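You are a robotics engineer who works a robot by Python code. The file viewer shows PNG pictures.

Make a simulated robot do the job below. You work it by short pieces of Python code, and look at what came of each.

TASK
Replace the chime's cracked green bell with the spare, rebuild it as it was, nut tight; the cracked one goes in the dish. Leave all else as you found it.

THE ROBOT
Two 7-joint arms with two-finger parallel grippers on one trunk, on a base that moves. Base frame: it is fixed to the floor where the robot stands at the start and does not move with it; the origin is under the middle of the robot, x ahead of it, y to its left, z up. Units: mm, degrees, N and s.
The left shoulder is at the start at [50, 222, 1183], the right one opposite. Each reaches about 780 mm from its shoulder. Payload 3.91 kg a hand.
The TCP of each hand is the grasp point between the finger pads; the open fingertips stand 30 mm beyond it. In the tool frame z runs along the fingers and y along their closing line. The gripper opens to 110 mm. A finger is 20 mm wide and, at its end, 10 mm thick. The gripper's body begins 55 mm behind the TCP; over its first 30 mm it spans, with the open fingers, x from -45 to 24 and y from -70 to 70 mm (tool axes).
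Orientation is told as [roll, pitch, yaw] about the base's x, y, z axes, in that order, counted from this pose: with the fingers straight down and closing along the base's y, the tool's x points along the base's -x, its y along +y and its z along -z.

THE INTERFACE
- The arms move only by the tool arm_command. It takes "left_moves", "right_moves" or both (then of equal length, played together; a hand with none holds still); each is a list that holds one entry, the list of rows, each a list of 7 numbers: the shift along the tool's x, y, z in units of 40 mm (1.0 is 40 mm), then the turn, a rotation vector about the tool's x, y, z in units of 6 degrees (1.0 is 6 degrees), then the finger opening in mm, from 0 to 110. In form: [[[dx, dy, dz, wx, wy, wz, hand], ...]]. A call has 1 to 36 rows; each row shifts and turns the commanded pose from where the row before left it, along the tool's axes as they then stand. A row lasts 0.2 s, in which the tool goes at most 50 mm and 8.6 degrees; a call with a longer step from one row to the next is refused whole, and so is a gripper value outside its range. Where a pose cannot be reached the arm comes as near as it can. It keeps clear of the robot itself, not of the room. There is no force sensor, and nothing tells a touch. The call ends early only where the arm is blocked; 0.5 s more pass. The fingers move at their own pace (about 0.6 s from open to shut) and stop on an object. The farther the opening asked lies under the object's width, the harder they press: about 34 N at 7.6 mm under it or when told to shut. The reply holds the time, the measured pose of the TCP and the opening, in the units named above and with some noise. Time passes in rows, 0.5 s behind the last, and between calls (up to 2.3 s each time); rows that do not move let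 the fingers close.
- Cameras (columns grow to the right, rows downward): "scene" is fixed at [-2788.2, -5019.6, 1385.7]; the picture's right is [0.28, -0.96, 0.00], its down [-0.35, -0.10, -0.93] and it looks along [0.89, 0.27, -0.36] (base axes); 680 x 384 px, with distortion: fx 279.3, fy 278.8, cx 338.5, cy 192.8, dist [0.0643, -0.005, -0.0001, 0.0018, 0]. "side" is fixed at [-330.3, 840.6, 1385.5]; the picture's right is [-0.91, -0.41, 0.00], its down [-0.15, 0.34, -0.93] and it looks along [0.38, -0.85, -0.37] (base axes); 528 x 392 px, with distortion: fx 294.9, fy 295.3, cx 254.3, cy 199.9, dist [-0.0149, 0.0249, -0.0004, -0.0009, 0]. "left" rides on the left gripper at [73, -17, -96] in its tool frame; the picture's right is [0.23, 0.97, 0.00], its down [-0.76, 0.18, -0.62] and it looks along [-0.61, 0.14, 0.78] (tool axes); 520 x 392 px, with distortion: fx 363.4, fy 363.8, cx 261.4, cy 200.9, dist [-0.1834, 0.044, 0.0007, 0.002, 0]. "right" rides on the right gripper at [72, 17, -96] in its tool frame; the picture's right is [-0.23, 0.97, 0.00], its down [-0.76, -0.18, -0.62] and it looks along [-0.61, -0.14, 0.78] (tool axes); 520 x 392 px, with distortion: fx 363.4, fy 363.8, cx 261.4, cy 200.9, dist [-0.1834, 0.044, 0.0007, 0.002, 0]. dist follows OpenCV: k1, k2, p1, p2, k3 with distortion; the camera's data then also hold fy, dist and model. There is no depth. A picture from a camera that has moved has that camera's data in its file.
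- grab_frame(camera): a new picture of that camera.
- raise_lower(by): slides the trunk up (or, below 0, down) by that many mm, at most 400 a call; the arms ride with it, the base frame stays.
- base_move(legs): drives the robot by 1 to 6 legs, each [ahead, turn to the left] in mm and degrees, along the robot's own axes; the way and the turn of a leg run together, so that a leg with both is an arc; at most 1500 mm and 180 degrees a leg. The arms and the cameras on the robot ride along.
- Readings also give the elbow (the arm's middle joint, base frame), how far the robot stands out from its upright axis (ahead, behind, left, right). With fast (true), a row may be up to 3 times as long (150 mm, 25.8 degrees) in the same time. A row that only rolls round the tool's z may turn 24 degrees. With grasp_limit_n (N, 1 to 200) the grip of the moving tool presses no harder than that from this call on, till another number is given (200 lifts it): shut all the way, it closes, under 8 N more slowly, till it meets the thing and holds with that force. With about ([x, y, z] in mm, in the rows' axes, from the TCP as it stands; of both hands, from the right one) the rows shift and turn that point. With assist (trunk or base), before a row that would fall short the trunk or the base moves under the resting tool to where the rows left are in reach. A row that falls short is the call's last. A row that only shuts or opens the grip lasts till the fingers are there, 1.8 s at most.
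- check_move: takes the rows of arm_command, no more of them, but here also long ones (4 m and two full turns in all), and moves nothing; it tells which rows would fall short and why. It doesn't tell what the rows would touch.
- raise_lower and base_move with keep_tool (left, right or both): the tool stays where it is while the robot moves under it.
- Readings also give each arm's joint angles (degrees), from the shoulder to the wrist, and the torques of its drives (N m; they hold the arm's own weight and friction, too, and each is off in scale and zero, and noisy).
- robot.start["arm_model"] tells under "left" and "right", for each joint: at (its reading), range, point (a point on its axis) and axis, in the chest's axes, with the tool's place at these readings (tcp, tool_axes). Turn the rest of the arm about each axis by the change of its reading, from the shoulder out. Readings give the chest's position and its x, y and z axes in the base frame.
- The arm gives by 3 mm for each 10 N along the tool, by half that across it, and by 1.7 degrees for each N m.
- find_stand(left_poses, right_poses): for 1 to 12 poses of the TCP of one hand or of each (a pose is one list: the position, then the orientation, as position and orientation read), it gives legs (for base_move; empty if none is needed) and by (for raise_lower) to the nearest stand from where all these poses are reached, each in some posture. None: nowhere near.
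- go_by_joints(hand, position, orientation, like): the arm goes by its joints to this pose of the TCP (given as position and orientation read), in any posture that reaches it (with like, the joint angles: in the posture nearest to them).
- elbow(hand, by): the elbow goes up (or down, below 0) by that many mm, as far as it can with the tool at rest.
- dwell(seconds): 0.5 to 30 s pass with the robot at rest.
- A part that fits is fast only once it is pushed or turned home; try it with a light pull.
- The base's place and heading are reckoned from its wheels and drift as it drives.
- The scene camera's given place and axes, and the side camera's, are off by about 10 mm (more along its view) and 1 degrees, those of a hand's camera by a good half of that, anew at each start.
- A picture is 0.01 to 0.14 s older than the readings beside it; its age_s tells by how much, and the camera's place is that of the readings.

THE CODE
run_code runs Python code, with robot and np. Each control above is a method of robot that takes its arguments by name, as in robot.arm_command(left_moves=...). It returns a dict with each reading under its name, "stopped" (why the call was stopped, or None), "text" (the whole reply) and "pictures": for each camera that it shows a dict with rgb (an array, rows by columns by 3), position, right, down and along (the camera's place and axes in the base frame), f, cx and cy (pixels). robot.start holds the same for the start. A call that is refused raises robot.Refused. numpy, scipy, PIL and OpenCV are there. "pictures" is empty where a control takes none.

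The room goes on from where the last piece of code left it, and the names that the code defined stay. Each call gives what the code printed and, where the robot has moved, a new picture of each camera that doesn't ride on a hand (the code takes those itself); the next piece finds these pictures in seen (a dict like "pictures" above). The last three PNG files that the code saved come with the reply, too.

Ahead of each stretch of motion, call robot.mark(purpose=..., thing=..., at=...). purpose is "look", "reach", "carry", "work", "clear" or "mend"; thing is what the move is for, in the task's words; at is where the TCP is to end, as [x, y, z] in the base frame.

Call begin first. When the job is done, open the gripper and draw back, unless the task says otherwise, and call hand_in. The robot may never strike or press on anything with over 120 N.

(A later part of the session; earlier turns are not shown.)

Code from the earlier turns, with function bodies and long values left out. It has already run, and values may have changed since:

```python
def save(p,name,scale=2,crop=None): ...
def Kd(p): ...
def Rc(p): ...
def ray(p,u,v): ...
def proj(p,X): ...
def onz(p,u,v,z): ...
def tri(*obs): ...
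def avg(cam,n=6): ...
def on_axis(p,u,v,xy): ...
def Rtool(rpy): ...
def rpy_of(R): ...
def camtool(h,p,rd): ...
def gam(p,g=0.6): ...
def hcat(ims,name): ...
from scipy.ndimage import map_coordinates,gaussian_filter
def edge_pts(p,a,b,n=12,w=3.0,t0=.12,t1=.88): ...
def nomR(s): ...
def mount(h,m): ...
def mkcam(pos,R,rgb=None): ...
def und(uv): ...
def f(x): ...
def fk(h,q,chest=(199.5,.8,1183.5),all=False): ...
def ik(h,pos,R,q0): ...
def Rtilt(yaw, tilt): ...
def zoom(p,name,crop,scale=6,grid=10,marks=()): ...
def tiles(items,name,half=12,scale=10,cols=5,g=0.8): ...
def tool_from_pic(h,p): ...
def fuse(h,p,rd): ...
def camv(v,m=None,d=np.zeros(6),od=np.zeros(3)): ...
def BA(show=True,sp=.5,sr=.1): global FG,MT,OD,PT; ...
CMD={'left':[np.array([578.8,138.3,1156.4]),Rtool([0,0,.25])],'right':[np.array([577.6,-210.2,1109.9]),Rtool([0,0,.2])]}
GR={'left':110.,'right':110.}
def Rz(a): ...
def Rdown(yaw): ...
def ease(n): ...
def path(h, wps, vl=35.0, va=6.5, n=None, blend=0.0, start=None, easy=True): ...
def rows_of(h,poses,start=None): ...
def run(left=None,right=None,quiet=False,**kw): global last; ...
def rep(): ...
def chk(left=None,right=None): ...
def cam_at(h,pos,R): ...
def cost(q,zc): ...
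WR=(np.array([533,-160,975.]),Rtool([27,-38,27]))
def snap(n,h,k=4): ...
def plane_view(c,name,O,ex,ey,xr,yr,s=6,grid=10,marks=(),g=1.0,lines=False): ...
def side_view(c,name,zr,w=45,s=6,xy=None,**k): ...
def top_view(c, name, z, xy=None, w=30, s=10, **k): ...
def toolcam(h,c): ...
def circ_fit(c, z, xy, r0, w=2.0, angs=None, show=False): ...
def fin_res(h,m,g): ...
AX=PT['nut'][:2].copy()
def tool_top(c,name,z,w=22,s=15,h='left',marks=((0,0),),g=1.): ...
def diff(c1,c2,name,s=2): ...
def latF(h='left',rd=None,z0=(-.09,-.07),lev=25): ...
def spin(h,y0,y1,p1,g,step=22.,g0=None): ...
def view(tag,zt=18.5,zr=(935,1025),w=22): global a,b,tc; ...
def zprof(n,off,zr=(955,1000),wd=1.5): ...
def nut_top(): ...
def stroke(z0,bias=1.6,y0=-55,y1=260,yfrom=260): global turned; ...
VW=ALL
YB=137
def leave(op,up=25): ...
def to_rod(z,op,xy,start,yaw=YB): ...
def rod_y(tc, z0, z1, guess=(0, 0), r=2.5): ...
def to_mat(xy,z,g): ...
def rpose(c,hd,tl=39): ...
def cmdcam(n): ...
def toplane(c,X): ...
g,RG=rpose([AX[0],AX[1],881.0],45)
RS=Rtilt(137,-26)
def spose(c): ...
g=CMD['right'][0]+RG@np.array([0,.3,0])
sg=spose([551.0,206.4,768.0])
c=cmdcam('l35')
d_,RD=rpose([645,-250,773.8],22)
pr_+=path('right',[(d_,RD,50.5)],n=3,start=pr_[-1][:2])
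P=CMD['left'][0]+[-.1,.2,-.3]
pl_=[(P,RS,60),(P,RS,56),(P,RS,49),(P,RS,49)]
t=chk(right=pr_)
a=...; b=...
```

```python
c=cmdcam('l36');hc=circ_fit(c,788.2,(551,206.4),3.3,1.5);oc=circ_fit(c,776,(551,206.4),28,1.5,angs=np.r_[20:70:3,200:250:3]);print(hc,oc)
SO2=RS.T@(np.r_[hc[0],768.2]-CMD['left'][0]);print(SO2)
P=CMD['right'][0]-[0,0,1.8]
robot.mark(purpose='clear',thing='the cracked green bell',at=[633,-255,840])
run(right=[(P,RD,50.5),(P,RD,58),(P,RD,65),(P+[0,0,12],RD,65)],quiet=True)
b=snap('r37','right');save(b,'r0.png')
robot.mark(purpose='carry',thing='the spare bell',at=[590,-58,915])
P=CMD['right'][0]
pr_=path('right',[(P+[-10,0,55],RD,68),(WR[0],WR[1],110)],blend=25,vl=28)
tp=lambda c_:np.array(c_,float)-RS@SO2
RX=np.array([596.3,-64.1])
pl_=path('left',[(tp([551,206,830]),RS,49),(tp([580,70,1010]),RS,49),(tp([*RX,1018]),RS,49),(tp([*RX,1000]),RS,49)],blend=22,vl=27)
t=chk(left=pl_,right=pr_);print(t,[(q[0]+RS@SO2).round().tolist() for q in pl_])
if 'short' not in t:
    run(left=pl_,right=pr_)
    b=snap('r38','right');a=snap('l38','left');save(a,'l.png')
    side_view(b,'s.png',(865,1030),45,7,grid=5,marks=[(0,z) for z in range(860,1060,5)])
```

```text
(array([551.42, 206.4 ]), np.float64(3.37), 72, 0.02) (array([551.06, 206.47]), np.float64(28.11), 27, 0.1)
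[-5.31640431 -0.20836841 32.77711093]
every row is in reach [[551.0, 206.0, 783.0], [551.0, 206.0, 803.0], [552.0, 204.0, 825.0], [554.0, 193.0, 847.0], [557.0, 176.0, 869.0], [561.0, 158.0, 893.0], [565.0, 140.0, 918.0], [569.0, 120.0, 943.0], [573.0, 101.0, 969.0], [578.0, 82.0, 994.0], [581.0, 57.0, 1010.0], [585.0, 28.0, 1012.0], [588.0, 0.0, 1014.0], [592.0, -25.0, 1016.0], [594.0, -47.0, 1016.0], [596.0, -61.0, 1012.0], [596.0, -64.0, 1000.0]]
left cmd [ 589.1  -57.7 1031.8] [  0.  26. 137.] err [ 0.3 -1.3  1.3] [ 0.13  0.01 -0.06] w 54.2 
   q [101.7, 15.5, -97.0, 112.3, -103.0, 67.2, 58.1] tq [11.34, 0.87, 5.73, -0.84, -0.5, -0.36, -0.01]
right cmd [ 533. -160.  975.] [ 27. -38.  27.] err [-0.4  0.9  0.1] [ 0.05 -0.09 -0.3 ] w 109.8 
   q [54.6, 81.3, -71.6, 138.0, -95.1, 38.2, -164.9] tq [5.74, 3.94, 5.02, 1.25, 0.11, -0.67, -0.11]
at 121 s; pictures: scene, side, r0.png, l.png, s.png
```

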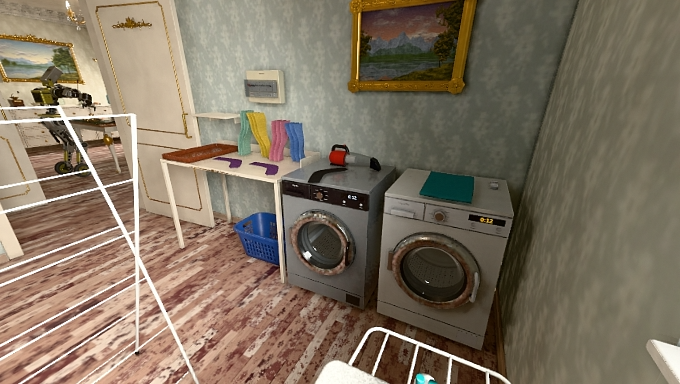

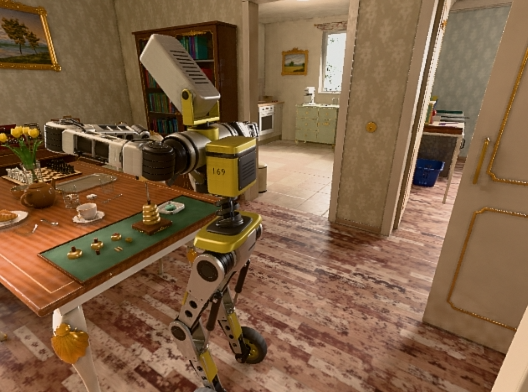

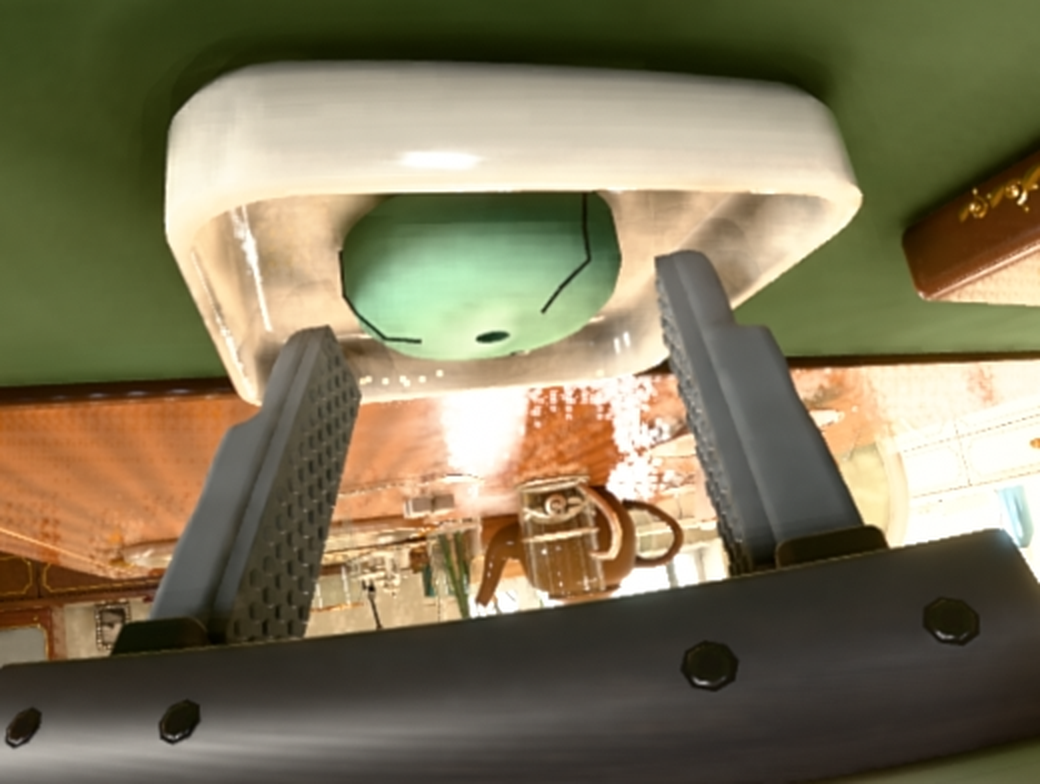

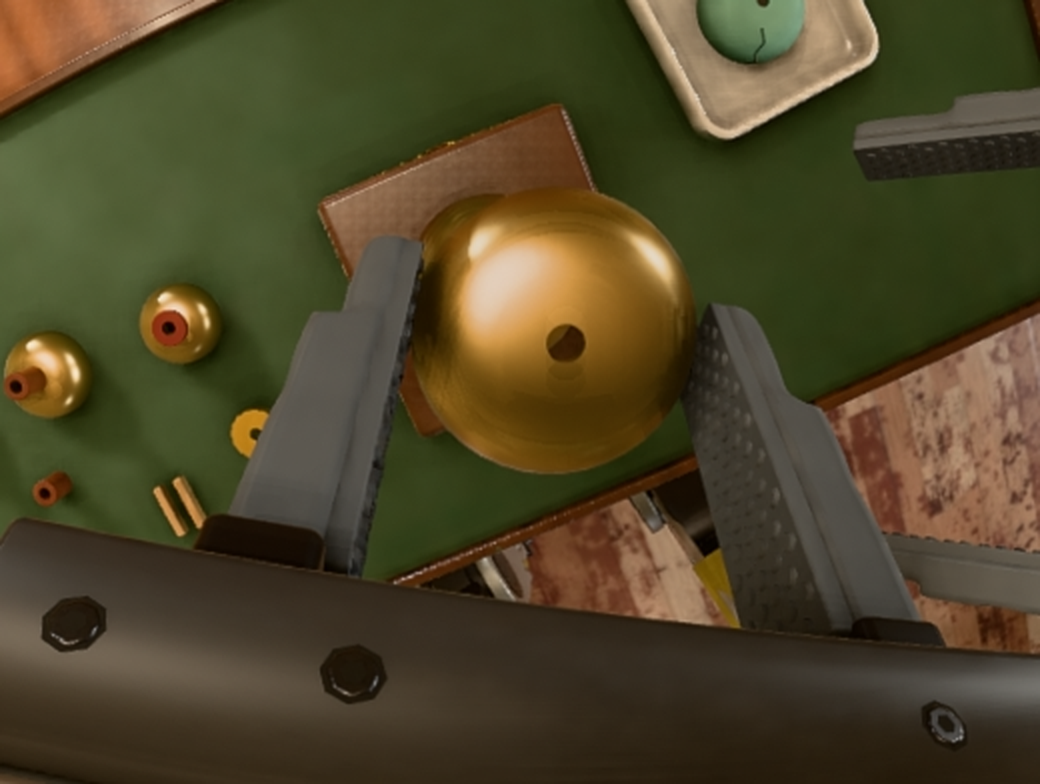

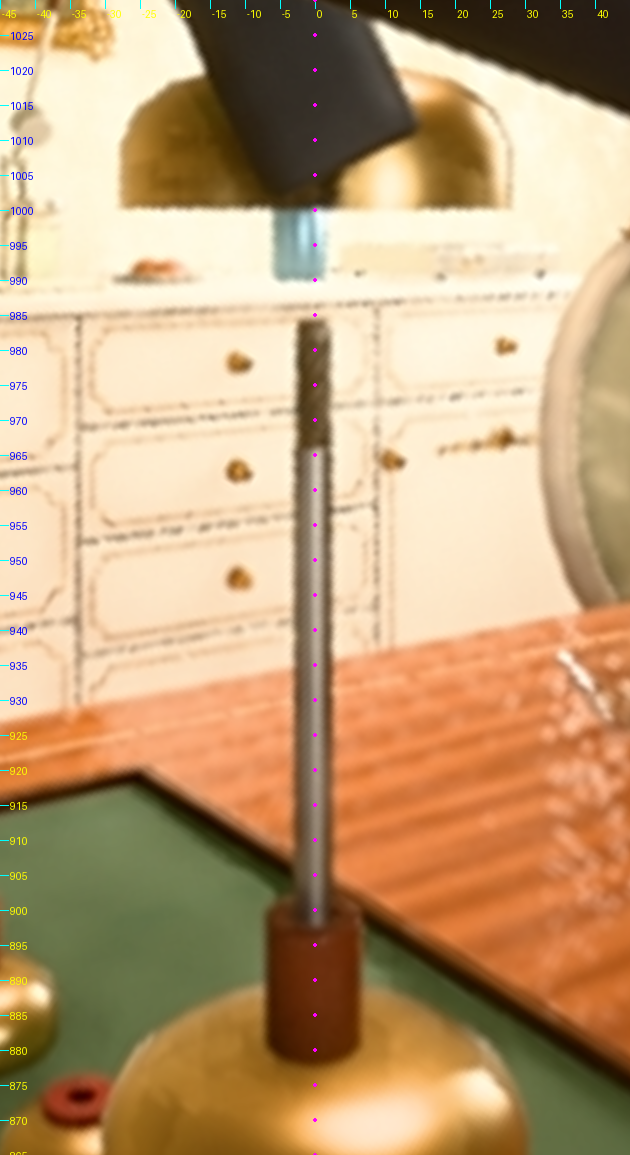

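```python
run(left=path('left',[(CMD['left'][0]+[-.2,.2,-30],None,49)],n=4))
b=snap('r39','right');a=snap('l39','left')
def lat(c,zr,offs,xy=None,w=2.5,ch=2):
    # lateral place of upright silhouette edges in the side view
    xy=AX if xy is None else xy
    d=np.r_[xy-c['position'][:2],0];d/=np.linalg.norm(d);ex=np.cross(d,[0,0,1.]);out=[]
    for o in offs:
        s=np.arange(o-w,o+w,.02);g=0
        for z in np.linspace(*zr,12):
            q=proj(c,np.r_[xy,z]+s[:,None]*ex);g=g+map_coordinates(c['rgb'][...,ch].astype(float),[q[:,1],q[:,0]],order=3)
        out.append(s[np.abs(gaussian_filter(np.gradient(g),5)).argmax()])
    return np.round(out,2),round(float(np.mean(out)),2)
c=cmdcam('l39');zc=(CMD['left'][0]+RS@SO2)[2]+20
hc=circ_fit(c,zc,RX,3.3,1.2);print(zc,hc)
hcat([side_view(b,None,(940,1010),40,10,grid=5,marks=[(0,z) for z in range(860,1060,5)]),top_view(c,None,zc,xy=hc[0],w=8,s=40,grid=2,g=.6,marks=[hc[0]])],'s.png')
print(lat(b,(940,960),(-2.5,2.5),w=1.5),lat(b,(972,978),(-28,28)))
```

```text
left cmd [ 588.9  -57.5 1001.8] [ -0.  26. 137.] err [ 0.8 -0.7  0.7] [ 0.2  -0.05 -0.01] w 54.2 
   q [98.5, 15.3, -99.8, 112.5, -107.8, 65.3, 59.7] tq [11.33, -0.09, 6.2, -1.12, -0.54, -0.34, -0.02]
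right cmd [ 533. -160.  975.] [ 27. -38.  27.] err [-0.4  0.9  0.1] [ 0.05 -0.09 -0.3 ] w 109.8 
   q [54.6, 81.3, -71.6, 138.0, -95.1, 38.2, -164.9] tq [6.04, 3.62, 4.93, 1.36, 0.12, -0.67, -0.1]
990.0 (array([596.1 , -63.93]), np.float64(3.45), 72, 0.03)
(array([-3.04,  2.4 ]), -0.32) (array([-28.58,  27.16]), -0.71)
at 123 s; pictures: scene, side, s.png
```

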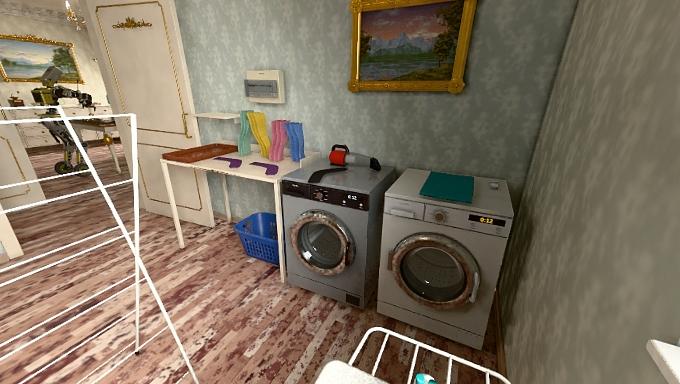

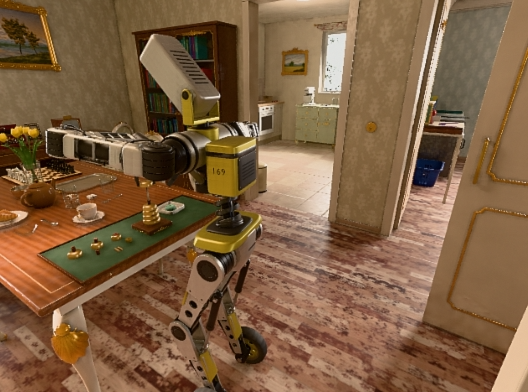

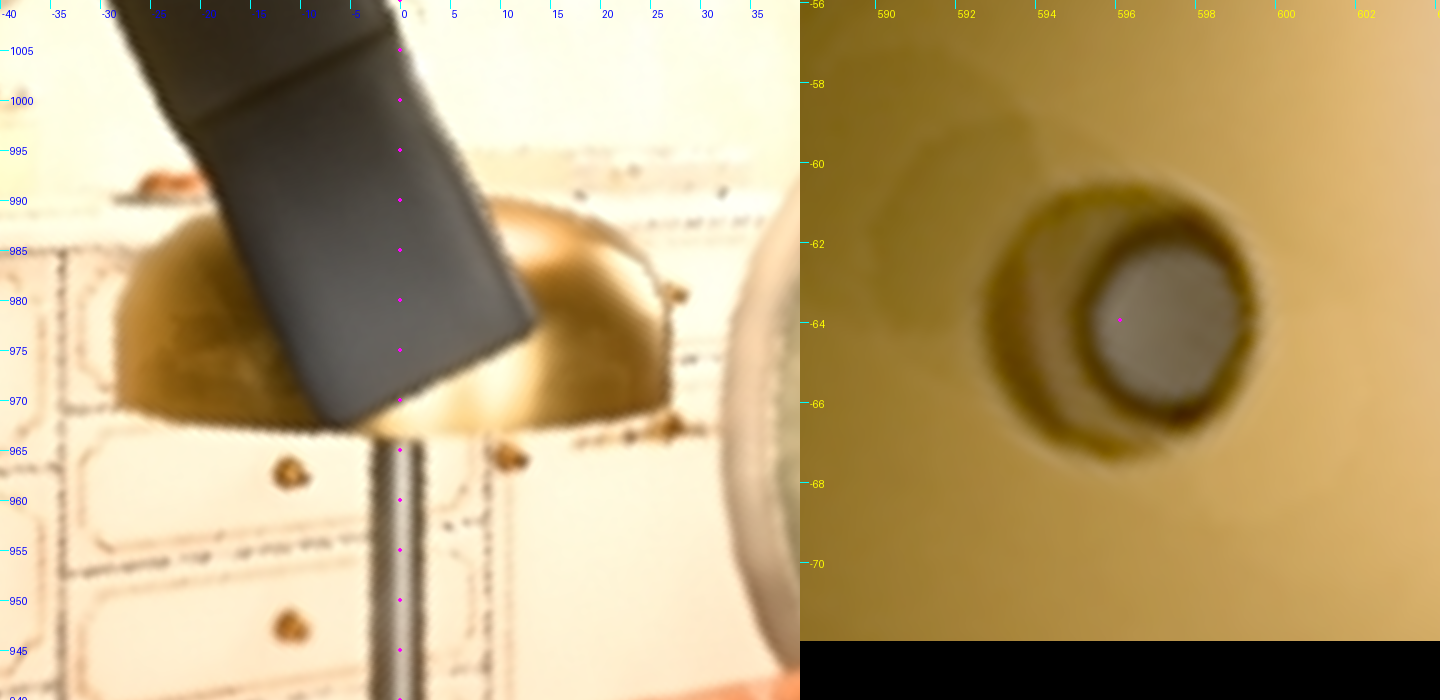

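```python
P=CMD['left'][0]+[.1,-.1,0]
dz=[3,6.5,11,18,28,40,52,63,73,80,85,88]
run(left=[(P-[0,0,z],RS,49) for z in dz]);print(latF())
b=snap('r40','right');a=snap('l40','left');save(a,'l.png')
side_view(b,'s.png',(850,1020),50,7,grid=5,marks=[(0,z) for z in range(860,1060,5)])
```

```text
left cmd [589.  -57.6 913.8] [  0.  26. 137.] err [ 0.7 -0.5  1. ] [-0.07 -0.21 -0.16] w 54.3 
   q [89.2, 13.3, -108.0, 109.5, -121.5, 59.5, 64.0] tq [11.15, -1.05, 5.21, 0.2, -0.31, -0.2, 0.07]
right cmd [ 533. -160.  975.] [ 27. -38.  27.] err [-0.5  1.   0.2] [ 0.05 -0.09 -0.3 ] w 109.8 
   q [54.8, 81.4, -71.5, 138.1, -94.9, 38.4, -164.9] tq [5.94, 3.66, 5.07, 1.36, 0.1, -0.67, -0.14]
[ 1.1 -1. ]
at 125 s; pictures: scene, side, l.png, s.png
```

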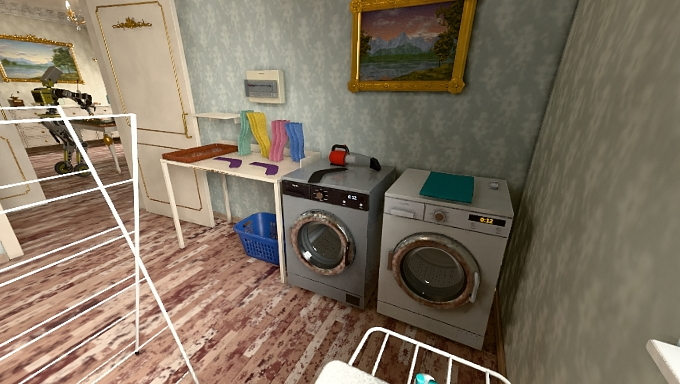

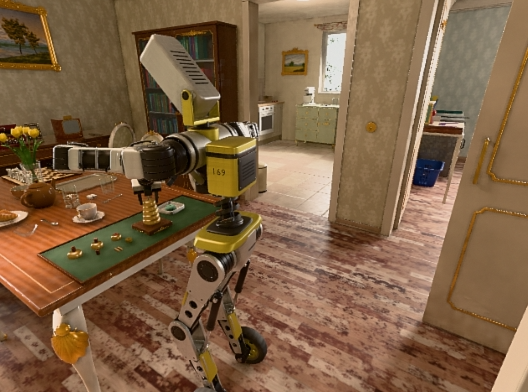

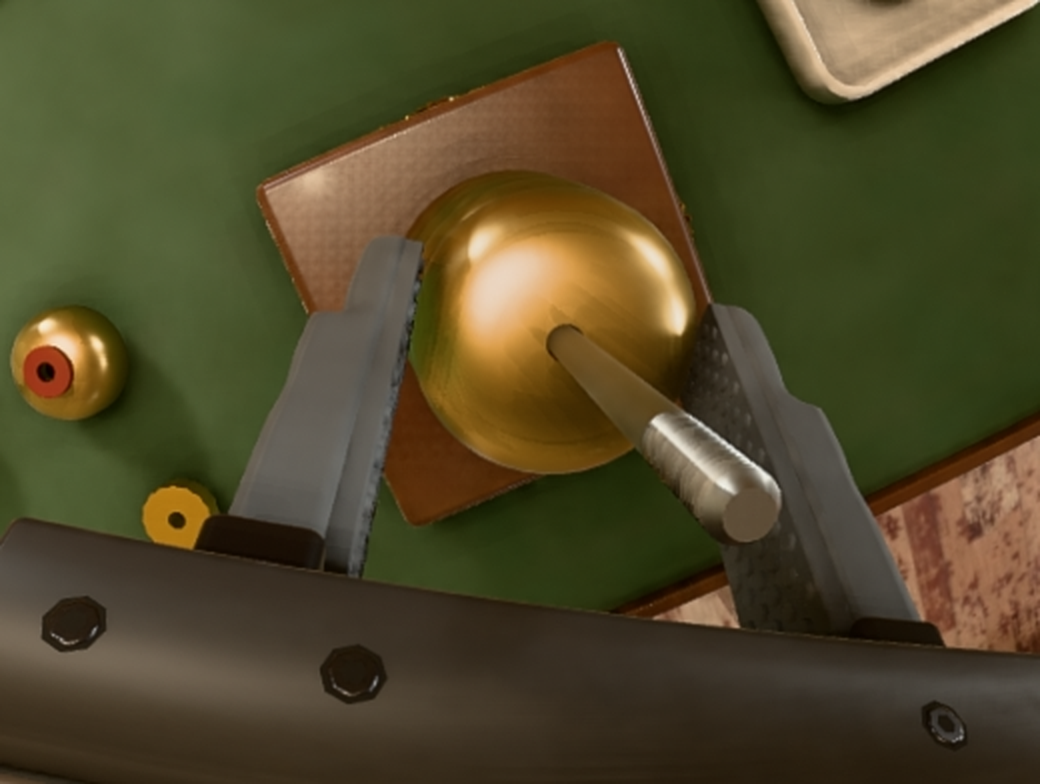

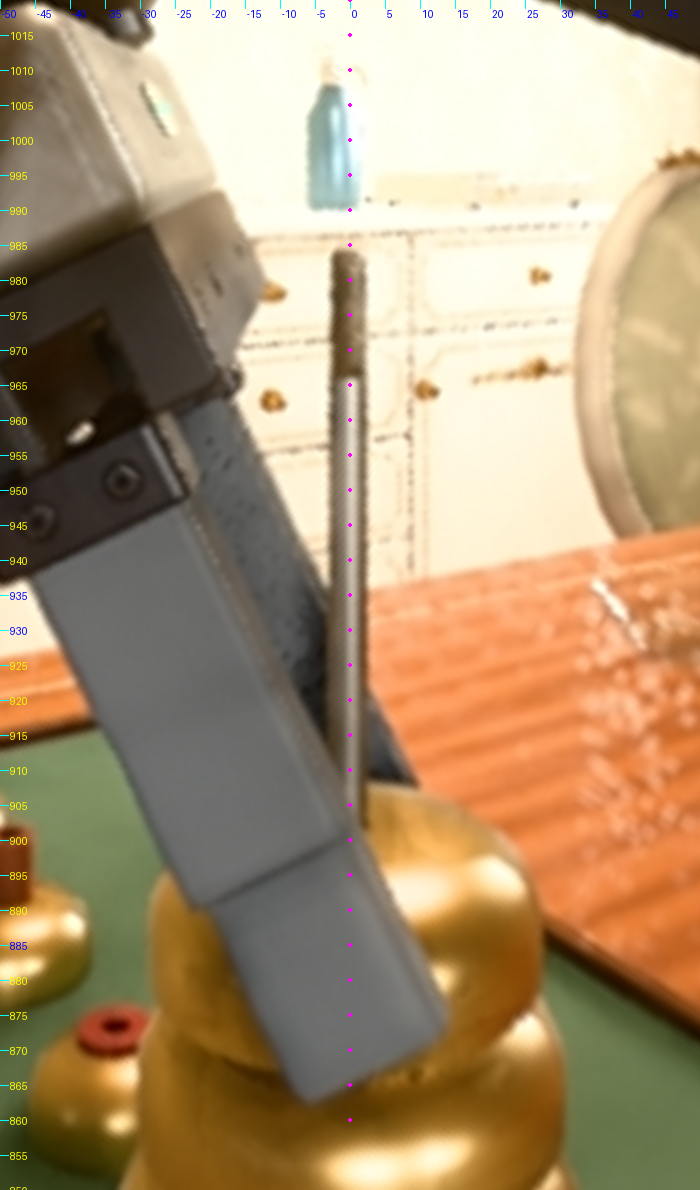

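```python
print(onz(VW['l38']['c'],22.5,245.5,786.3))
P=CMD['left'][0].copy()
robot.mark(purpose='clear',thing='the spare bell',at=[550,-21,975])
p1=P-RS[:,2]*65+np.array([-.73,.68,0])*22
ps=[(P,RS,58),(P,RS,68)];GR['left']=68
ps+=path('left',[(p1,RS,68),([590,130,940],Rdown(YB),40),([630,200,860],Rdown(YB),28),([630,200,825],Rdown(YB),28)],blend=25,vl=32)
print([(q[0].round().tolist(),round(q[2])) for q in ps])
run(left=ps[:5],quiet=True) if False else None
robot.mark(purpose='reach',thing='the loose sleeve',at=[630,200,803])
run(left=ps)
a=snap('l41','left');b=snap('r41','right');tc=toolcam('left',a);save(a,'l.png')
side_view(b,'s.png',(850,1000),45,7,grid=5,marks=[(0,z) for z in range(860,1060,5)])
print(circ_fit(tc,39.5,(0,0),6.8,2),circ_fit(tc,39.5,(0,0),3.4,2))
```

```text
[629.91079681 199.45980076 786.3       ]
[([589.0, -58.0, 914.0], 58), ([589.0, -58.0, 914.0], 68), ([580.0, -50.0, 928.0], 68), ([569.0, -39.0, 946.0], 68), ([558.0, -24.0, 963.0], 68), ([558.0, 2.0, 967.0], 63), ([566.0, 35.0, 960.0], 57), ([575.0, 70.0, 953.0], 51), ([584.0, 105.0, 945.0], 45), ([594.0, 135.0, 931.0], 39), ([606.0, 158.0, 908.0], 35), ([617.0, 178.0, 885.0], 32), ([626.0, 193.0, 864.0], 29), ([630.0, 200.0, 843.0], 28), ([630.0, 200.0, 825.0], 28)]
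left cmd [630. 200. 825.] [  0.   0. 137.] err [ 1.2 -0.7 -0.4] [ 0.14  0.   -0.2 ] w 28.2 
   q [85.2, 40.5, -116.6, 96.5, -98.0, 61.1, 15.6] tq [11.65, 0.35, 4.86, 0.39, -0.14, -0.1, 0.05]
right cmd [ 533. -160.  975.] [ 27. -38.  27.] err [-0.4  0.9  0.2] [ 0.05 -0.09 -0.3 ] w 109.8 
   q [54.3, 81.2, -71.9, 137.8, -95.6, 37.8, -165.0] tq [5.92, 3.85, 5.05, 1.37, 0.13, -0.7, -0.14]
(array([1.61, 0.22]), np.float64(6.96), 59, 0.43) (array([-1.82,  1.26]), np.float64(3.5), 72, 0.07)
at 129 s; pictures: scene, side, l.png, s.png
```

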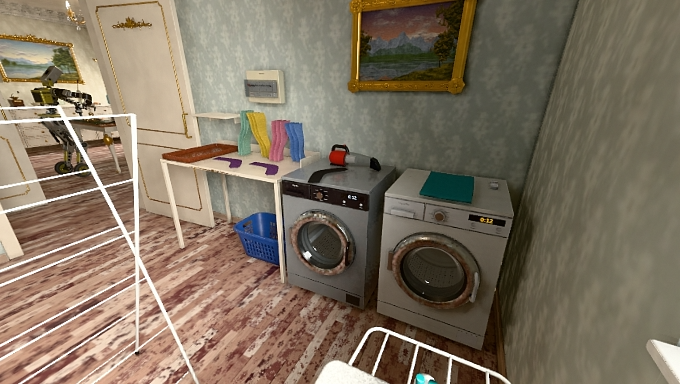

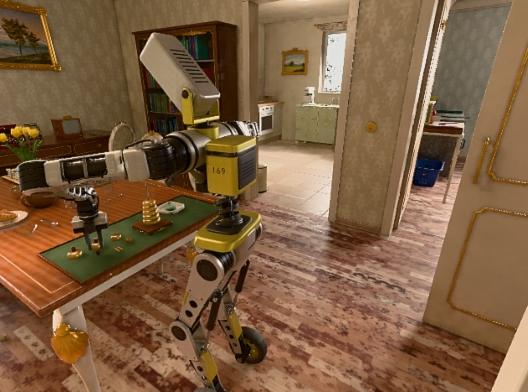

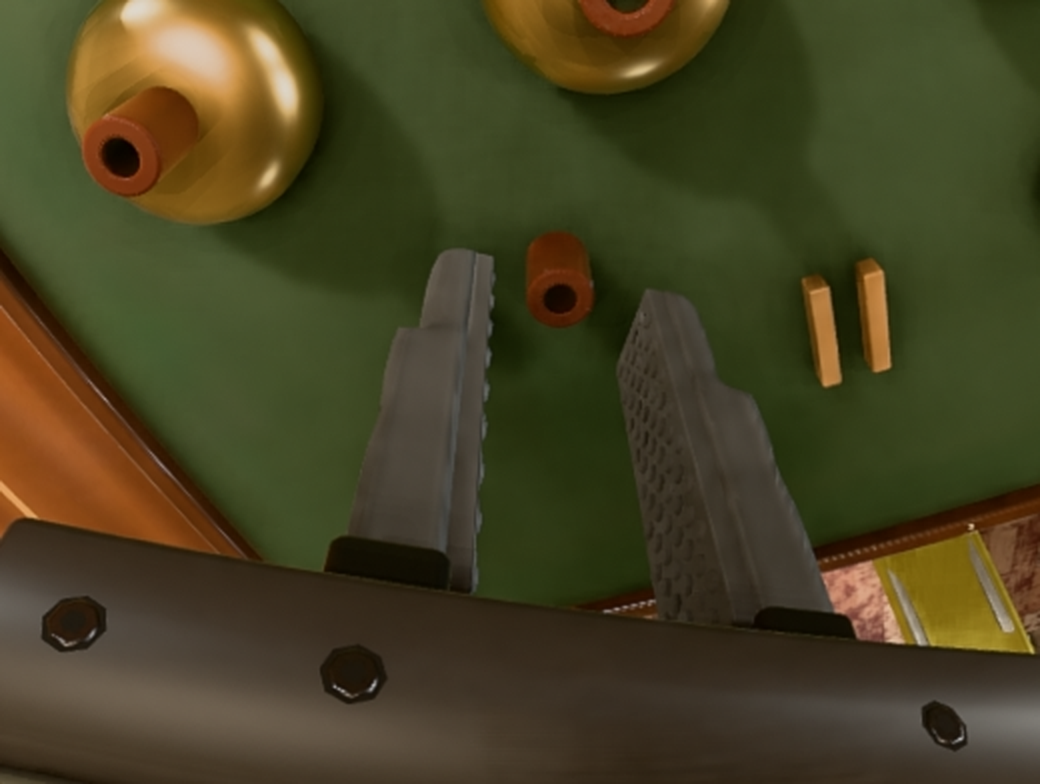

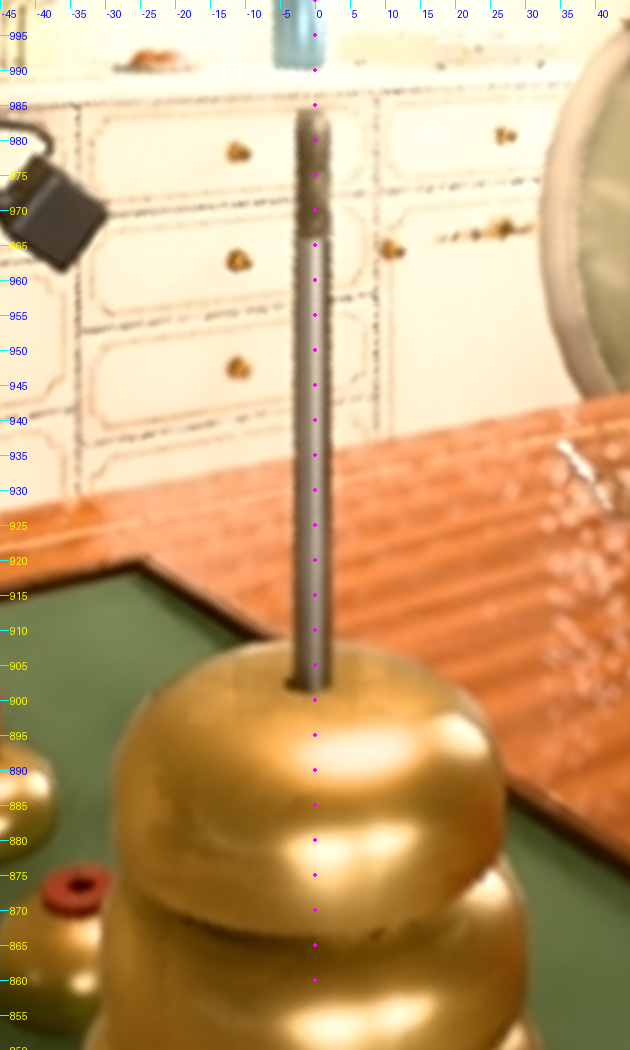

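```python
R_=Rdown(YB);P=CMD['left'][0]+R_@np.array([-1.2,1.3,21.3])
ps=path('left',[(P,None,24)],n=3)+[(P,R_,17),(P,R_,13),(P,R_,8),(P,R_,8)]
run(left=ps,quiet=True);print(last['left_width'],latF())
a=snap('l42','left');tc=toolcam('left',a);print(circ_fit(tc,18,(0,0),3.4,1.5))
robot.mark(purpose='carry',thing='the loose sleeve',at=[596,-64,939])
def from_mat(xy,z,g,vl=28):
    p=CMD['left'][0]
    ps=path('left',[([p[0],p[1],890],None,g),([(p[0]+596)/2,max(45,p[1]-80),1040],Rdown(YB),g),([*xy,1046],None,g),([*xy,z+8],None,g)],blend=28,vl=vl)
    return ps+path('left',[([*xy,z],None,g)],n=2,start=ps[-1][:2])
ps=from_mat(RX,1027,8,32);print([q[0].round().tolist() for q in ps])
run(left=ps)
def view2(tag,zt,zr=(940,1025)):
    global a,b,tc
    a=snap('l'+tag,'left');b=snap('r'+tag,'right');tc=toolcam('left',a)
    # the plane x=0 of the tool, seen by the left camera: the rod's y
    i2=plane_view(tc,None,[0,0,0],[0,1,0],[0,0,-1],(-15,15),(-135,5),7,5,[(-.35,-z) for z in range(-5,135,5)],.7)
    hcat([side_view(b,None,zr,40,10,grid=5,marks=[(0,z) for z in range(860,1060,5)]),i2,tool_top(a,None,zt,w=14,s=20,g=.7)],'s.png')
view2('43',18);print(lat(b,(945,960),(-2.5,2.5),w=1.5),lat(b,(993,995),(-6.8,6.8),w=2))
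```

```text
12.3 [-0.3 -0.1]
(array([ 1.19, -0.17]), np.float64(3.55), 67, 0.11)
[[628.0, 200.0, 822.0], [628.0, 200.0, 845.0], [628.0, 199.0, 872.0], [627.0, 192.0, 902.0], [624.0, 177.0, 932.0], [620.0, 161.0, 964.0], [617.0, 143.0, 997.0], [613.0, 124.0, 1027.0], [610.0, 94.0, 1041.0], [607.0, 59.0, 1042.0], [604.0, 25.0, 1043.0], [601.0, -7.0, 1044.0], [599.0, -34.0, 1045.0], [597.0, -55.0, 1044.0], [596.0, -64.0, 1035.0], [596.0, -64.0, 1031.0], [596.0, -64.0, 1027.0]]
left cmd [ 596.3  -64.1 1027. ] [  0.   0. 137.] err [-0.5 -0.9 -0.3] [ 0.   0.  -0.2] w 12.3 
   q [105.1, 1.9, -100.7, 86.8, -74.1, 81.1, 38.8] tq [12.05, 0.88, 5.53, -1.39, -0.15, -0.08, -0.01]
right cmd [ 533. -160.  975.] [ 27. -38.  27.] err [-0.5  1.   0.1] [ 0.05 -0.09 -0.3 ] w 109.8 
   q [54.7, 81.3, -71.6, 138.0, -95.0, 38.3, -164.9] tq [6.16, 4.4, 5.08, 1.34, 0.13, -0.66, -0.15]
(array([-3.14,  2.34]), -0.4) (array([-5.2 ,  8.14]), 1.47)
at 135 s; pictures: scene, side, s.png
```

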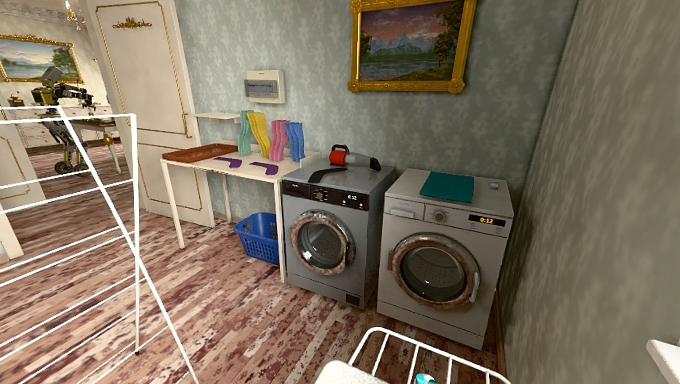

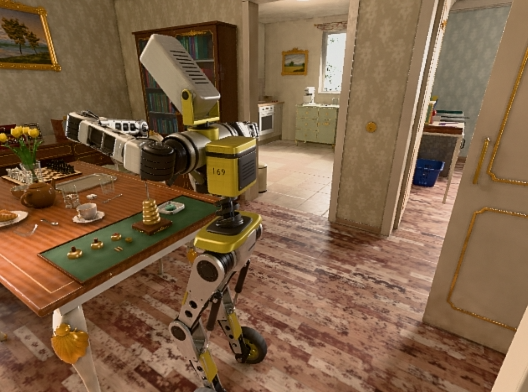

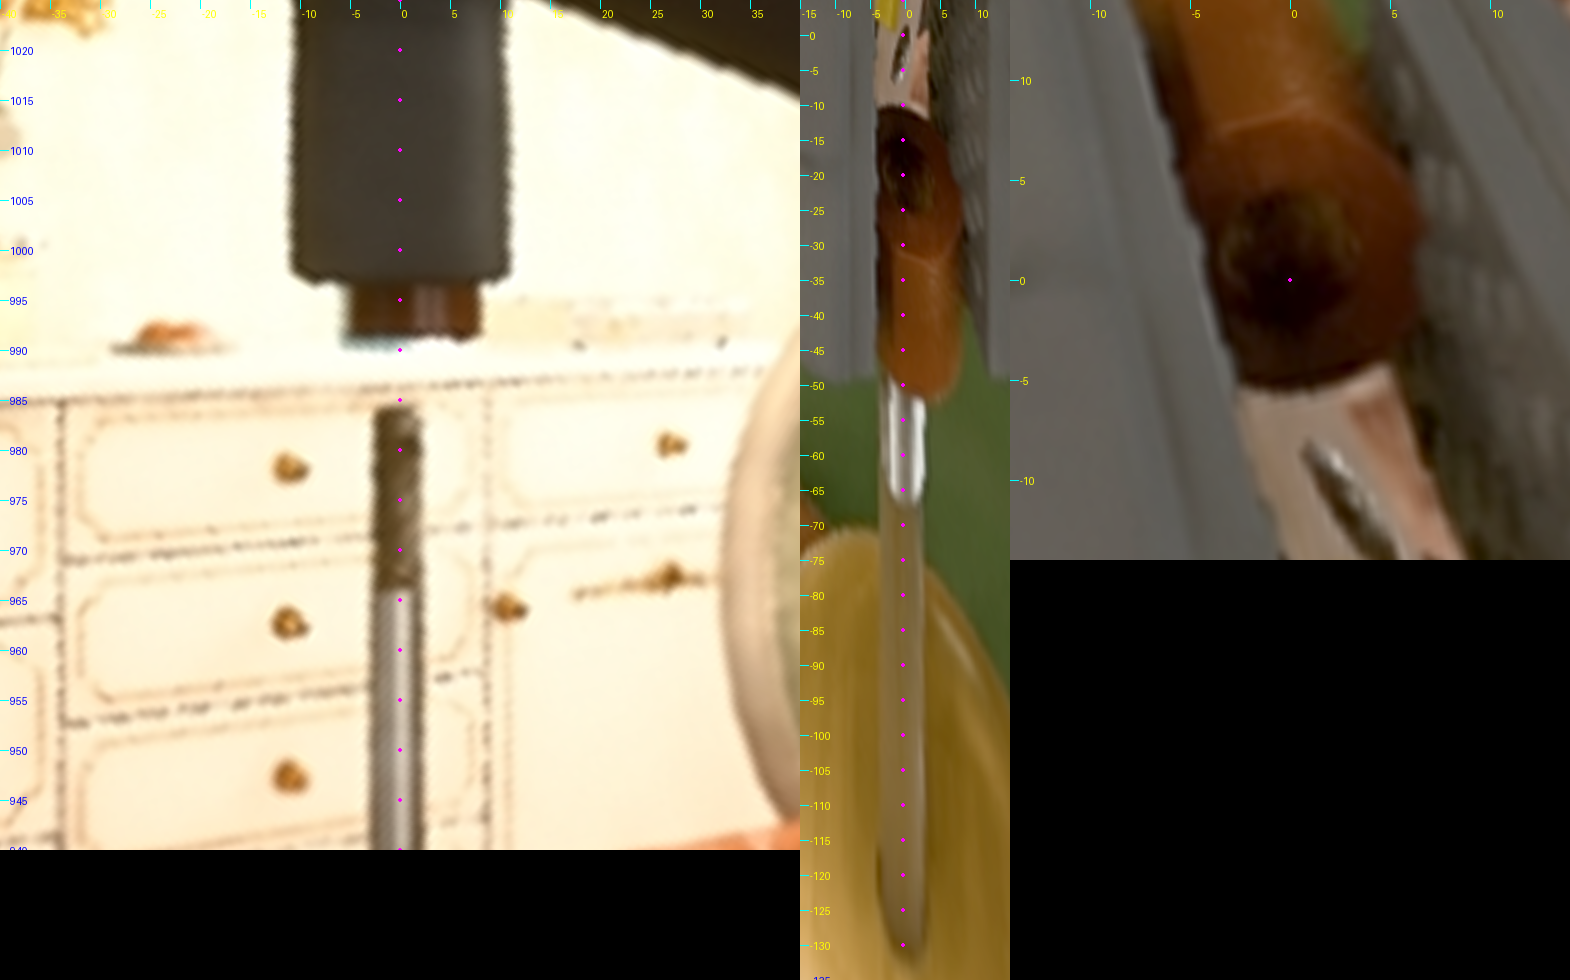

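```python
def rod_y(tc,zr,g=0.,ch=2):
    s=np.arange(-6,6,.02)+g;v=0
    for z in np.linspace(*zr,14):
        q=proj(tc,np.c_[0*s,s,0*s+z]);v=v+np.stack([map_coordinates(tc['rgb'][...,k].astype(float),[q[:,1],q[:,0]],order=3) for k in range(3)],1)
    gr=np.linalg.norm(gaussian_filter(np.gradient(v,axis=0),(6,0)),axis=1)
    m=(abs(s-g+3)<1.6);n=(abs(s-g-3)<1.6);e=(s[m][gr[m].argmax()],s[n][gr[n].argmax()])
    return np.round(e,2),round(float(np.mean(e)),2)
print(rod_y(tc,(78,110)))
def shift(dx,dy,dz,n=2,g=None):
    return path('left',[(CMD['left'][0]+CMD['left'][1]@np.array([dx,dy,dz]),None,g)],n=n)
run(left=shift(-1.6,-.1,4),quiet=True)
view2('44',18);print(lat(b,(945,960),(-2.5,2.5),w=1.5),lat(b,(988,991),(-6.8,6.8),w=2),rod_y(tc,(75,110)))
```

```text
(array([-3.76,  2.62]), -0.57)
(array([-3.12,  2.32]), -0.4) (array([-7.16,  6.18]), -0.49) (array([-2.48,  4.08]), 0.8)
at 136 s; pictures: scene, side, s.png
```

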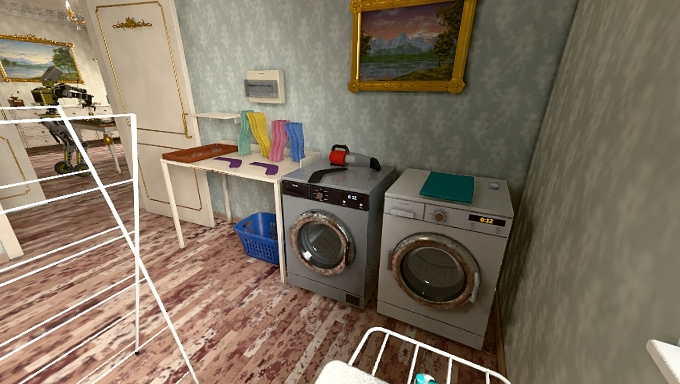

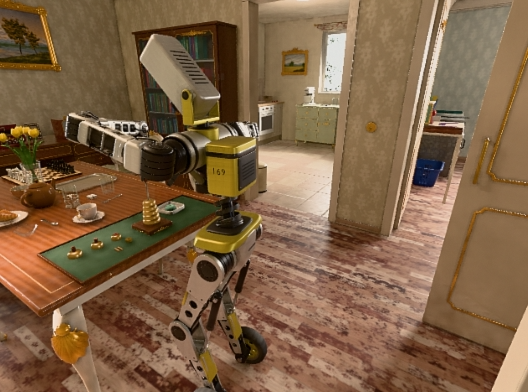

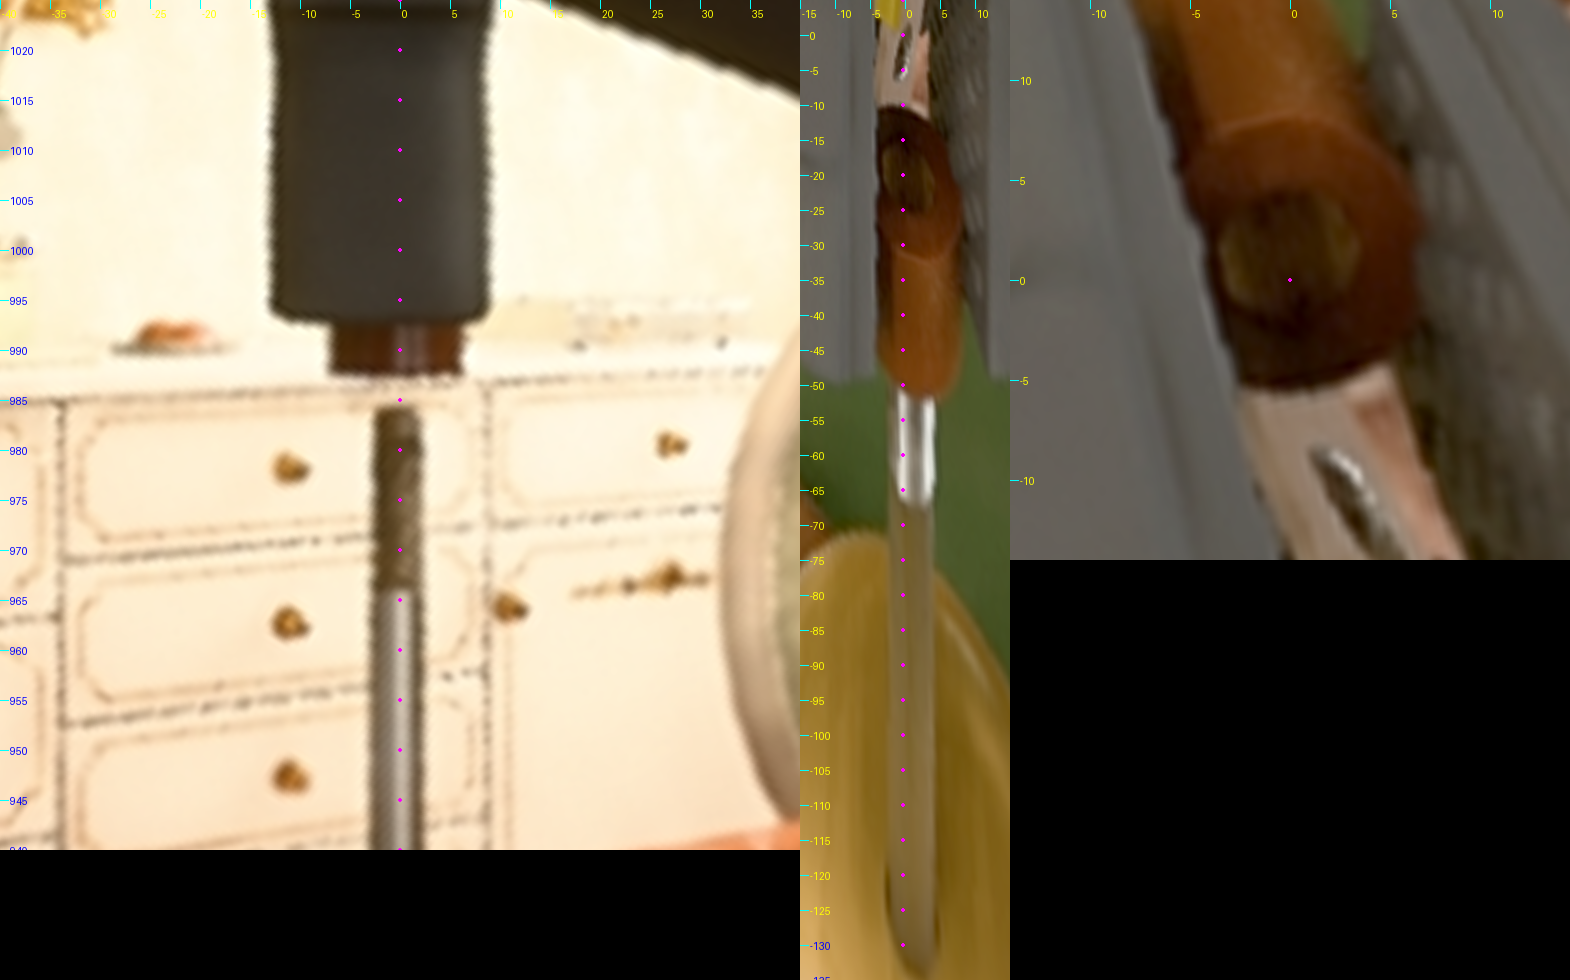

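```python
R_=CMD['left'][1];P=CMD['left'][0]+R_@np.array([0,.5,0])
dz=[1.5,4.5,9,16,26,38,51,63,73,80,84.8]
run(left=[(P-[0,0,z],R_,8) for z in dz]);print(latF())
view2('45',18,(880,1000));save(a,'l.png')
```

```text
left cmd [594.9 -63.3 938.2] [  0.   0. 137.] err [ 1.  -0.4 -0.7] [ 0.14  0.   -0.2 ] w 12.3 
   q [96.5, 0.6, -107.7, 86.7, -82.1, 73.0, 40.6] tq [12.37, 0.19, 5.21, -0.93, -0.13, -0.15, 0.04]
right cmd [ 533. -160.  975.] [ 27. -38.  27.] err [-0.5  0.9  0.1] [ 0.05 -0.09 -0.3 ] w 109.8 
   q [54.7, 81.3, -71.6, 138.0, -95.0, 38.3, -164.9] tq [5.94, 3.75, 5.17, 1.2, 0.15, -0.65, -0.13]
[ 0.2 -0.3]
at 139 s; pictures: scene, side, s.png, l.png
```

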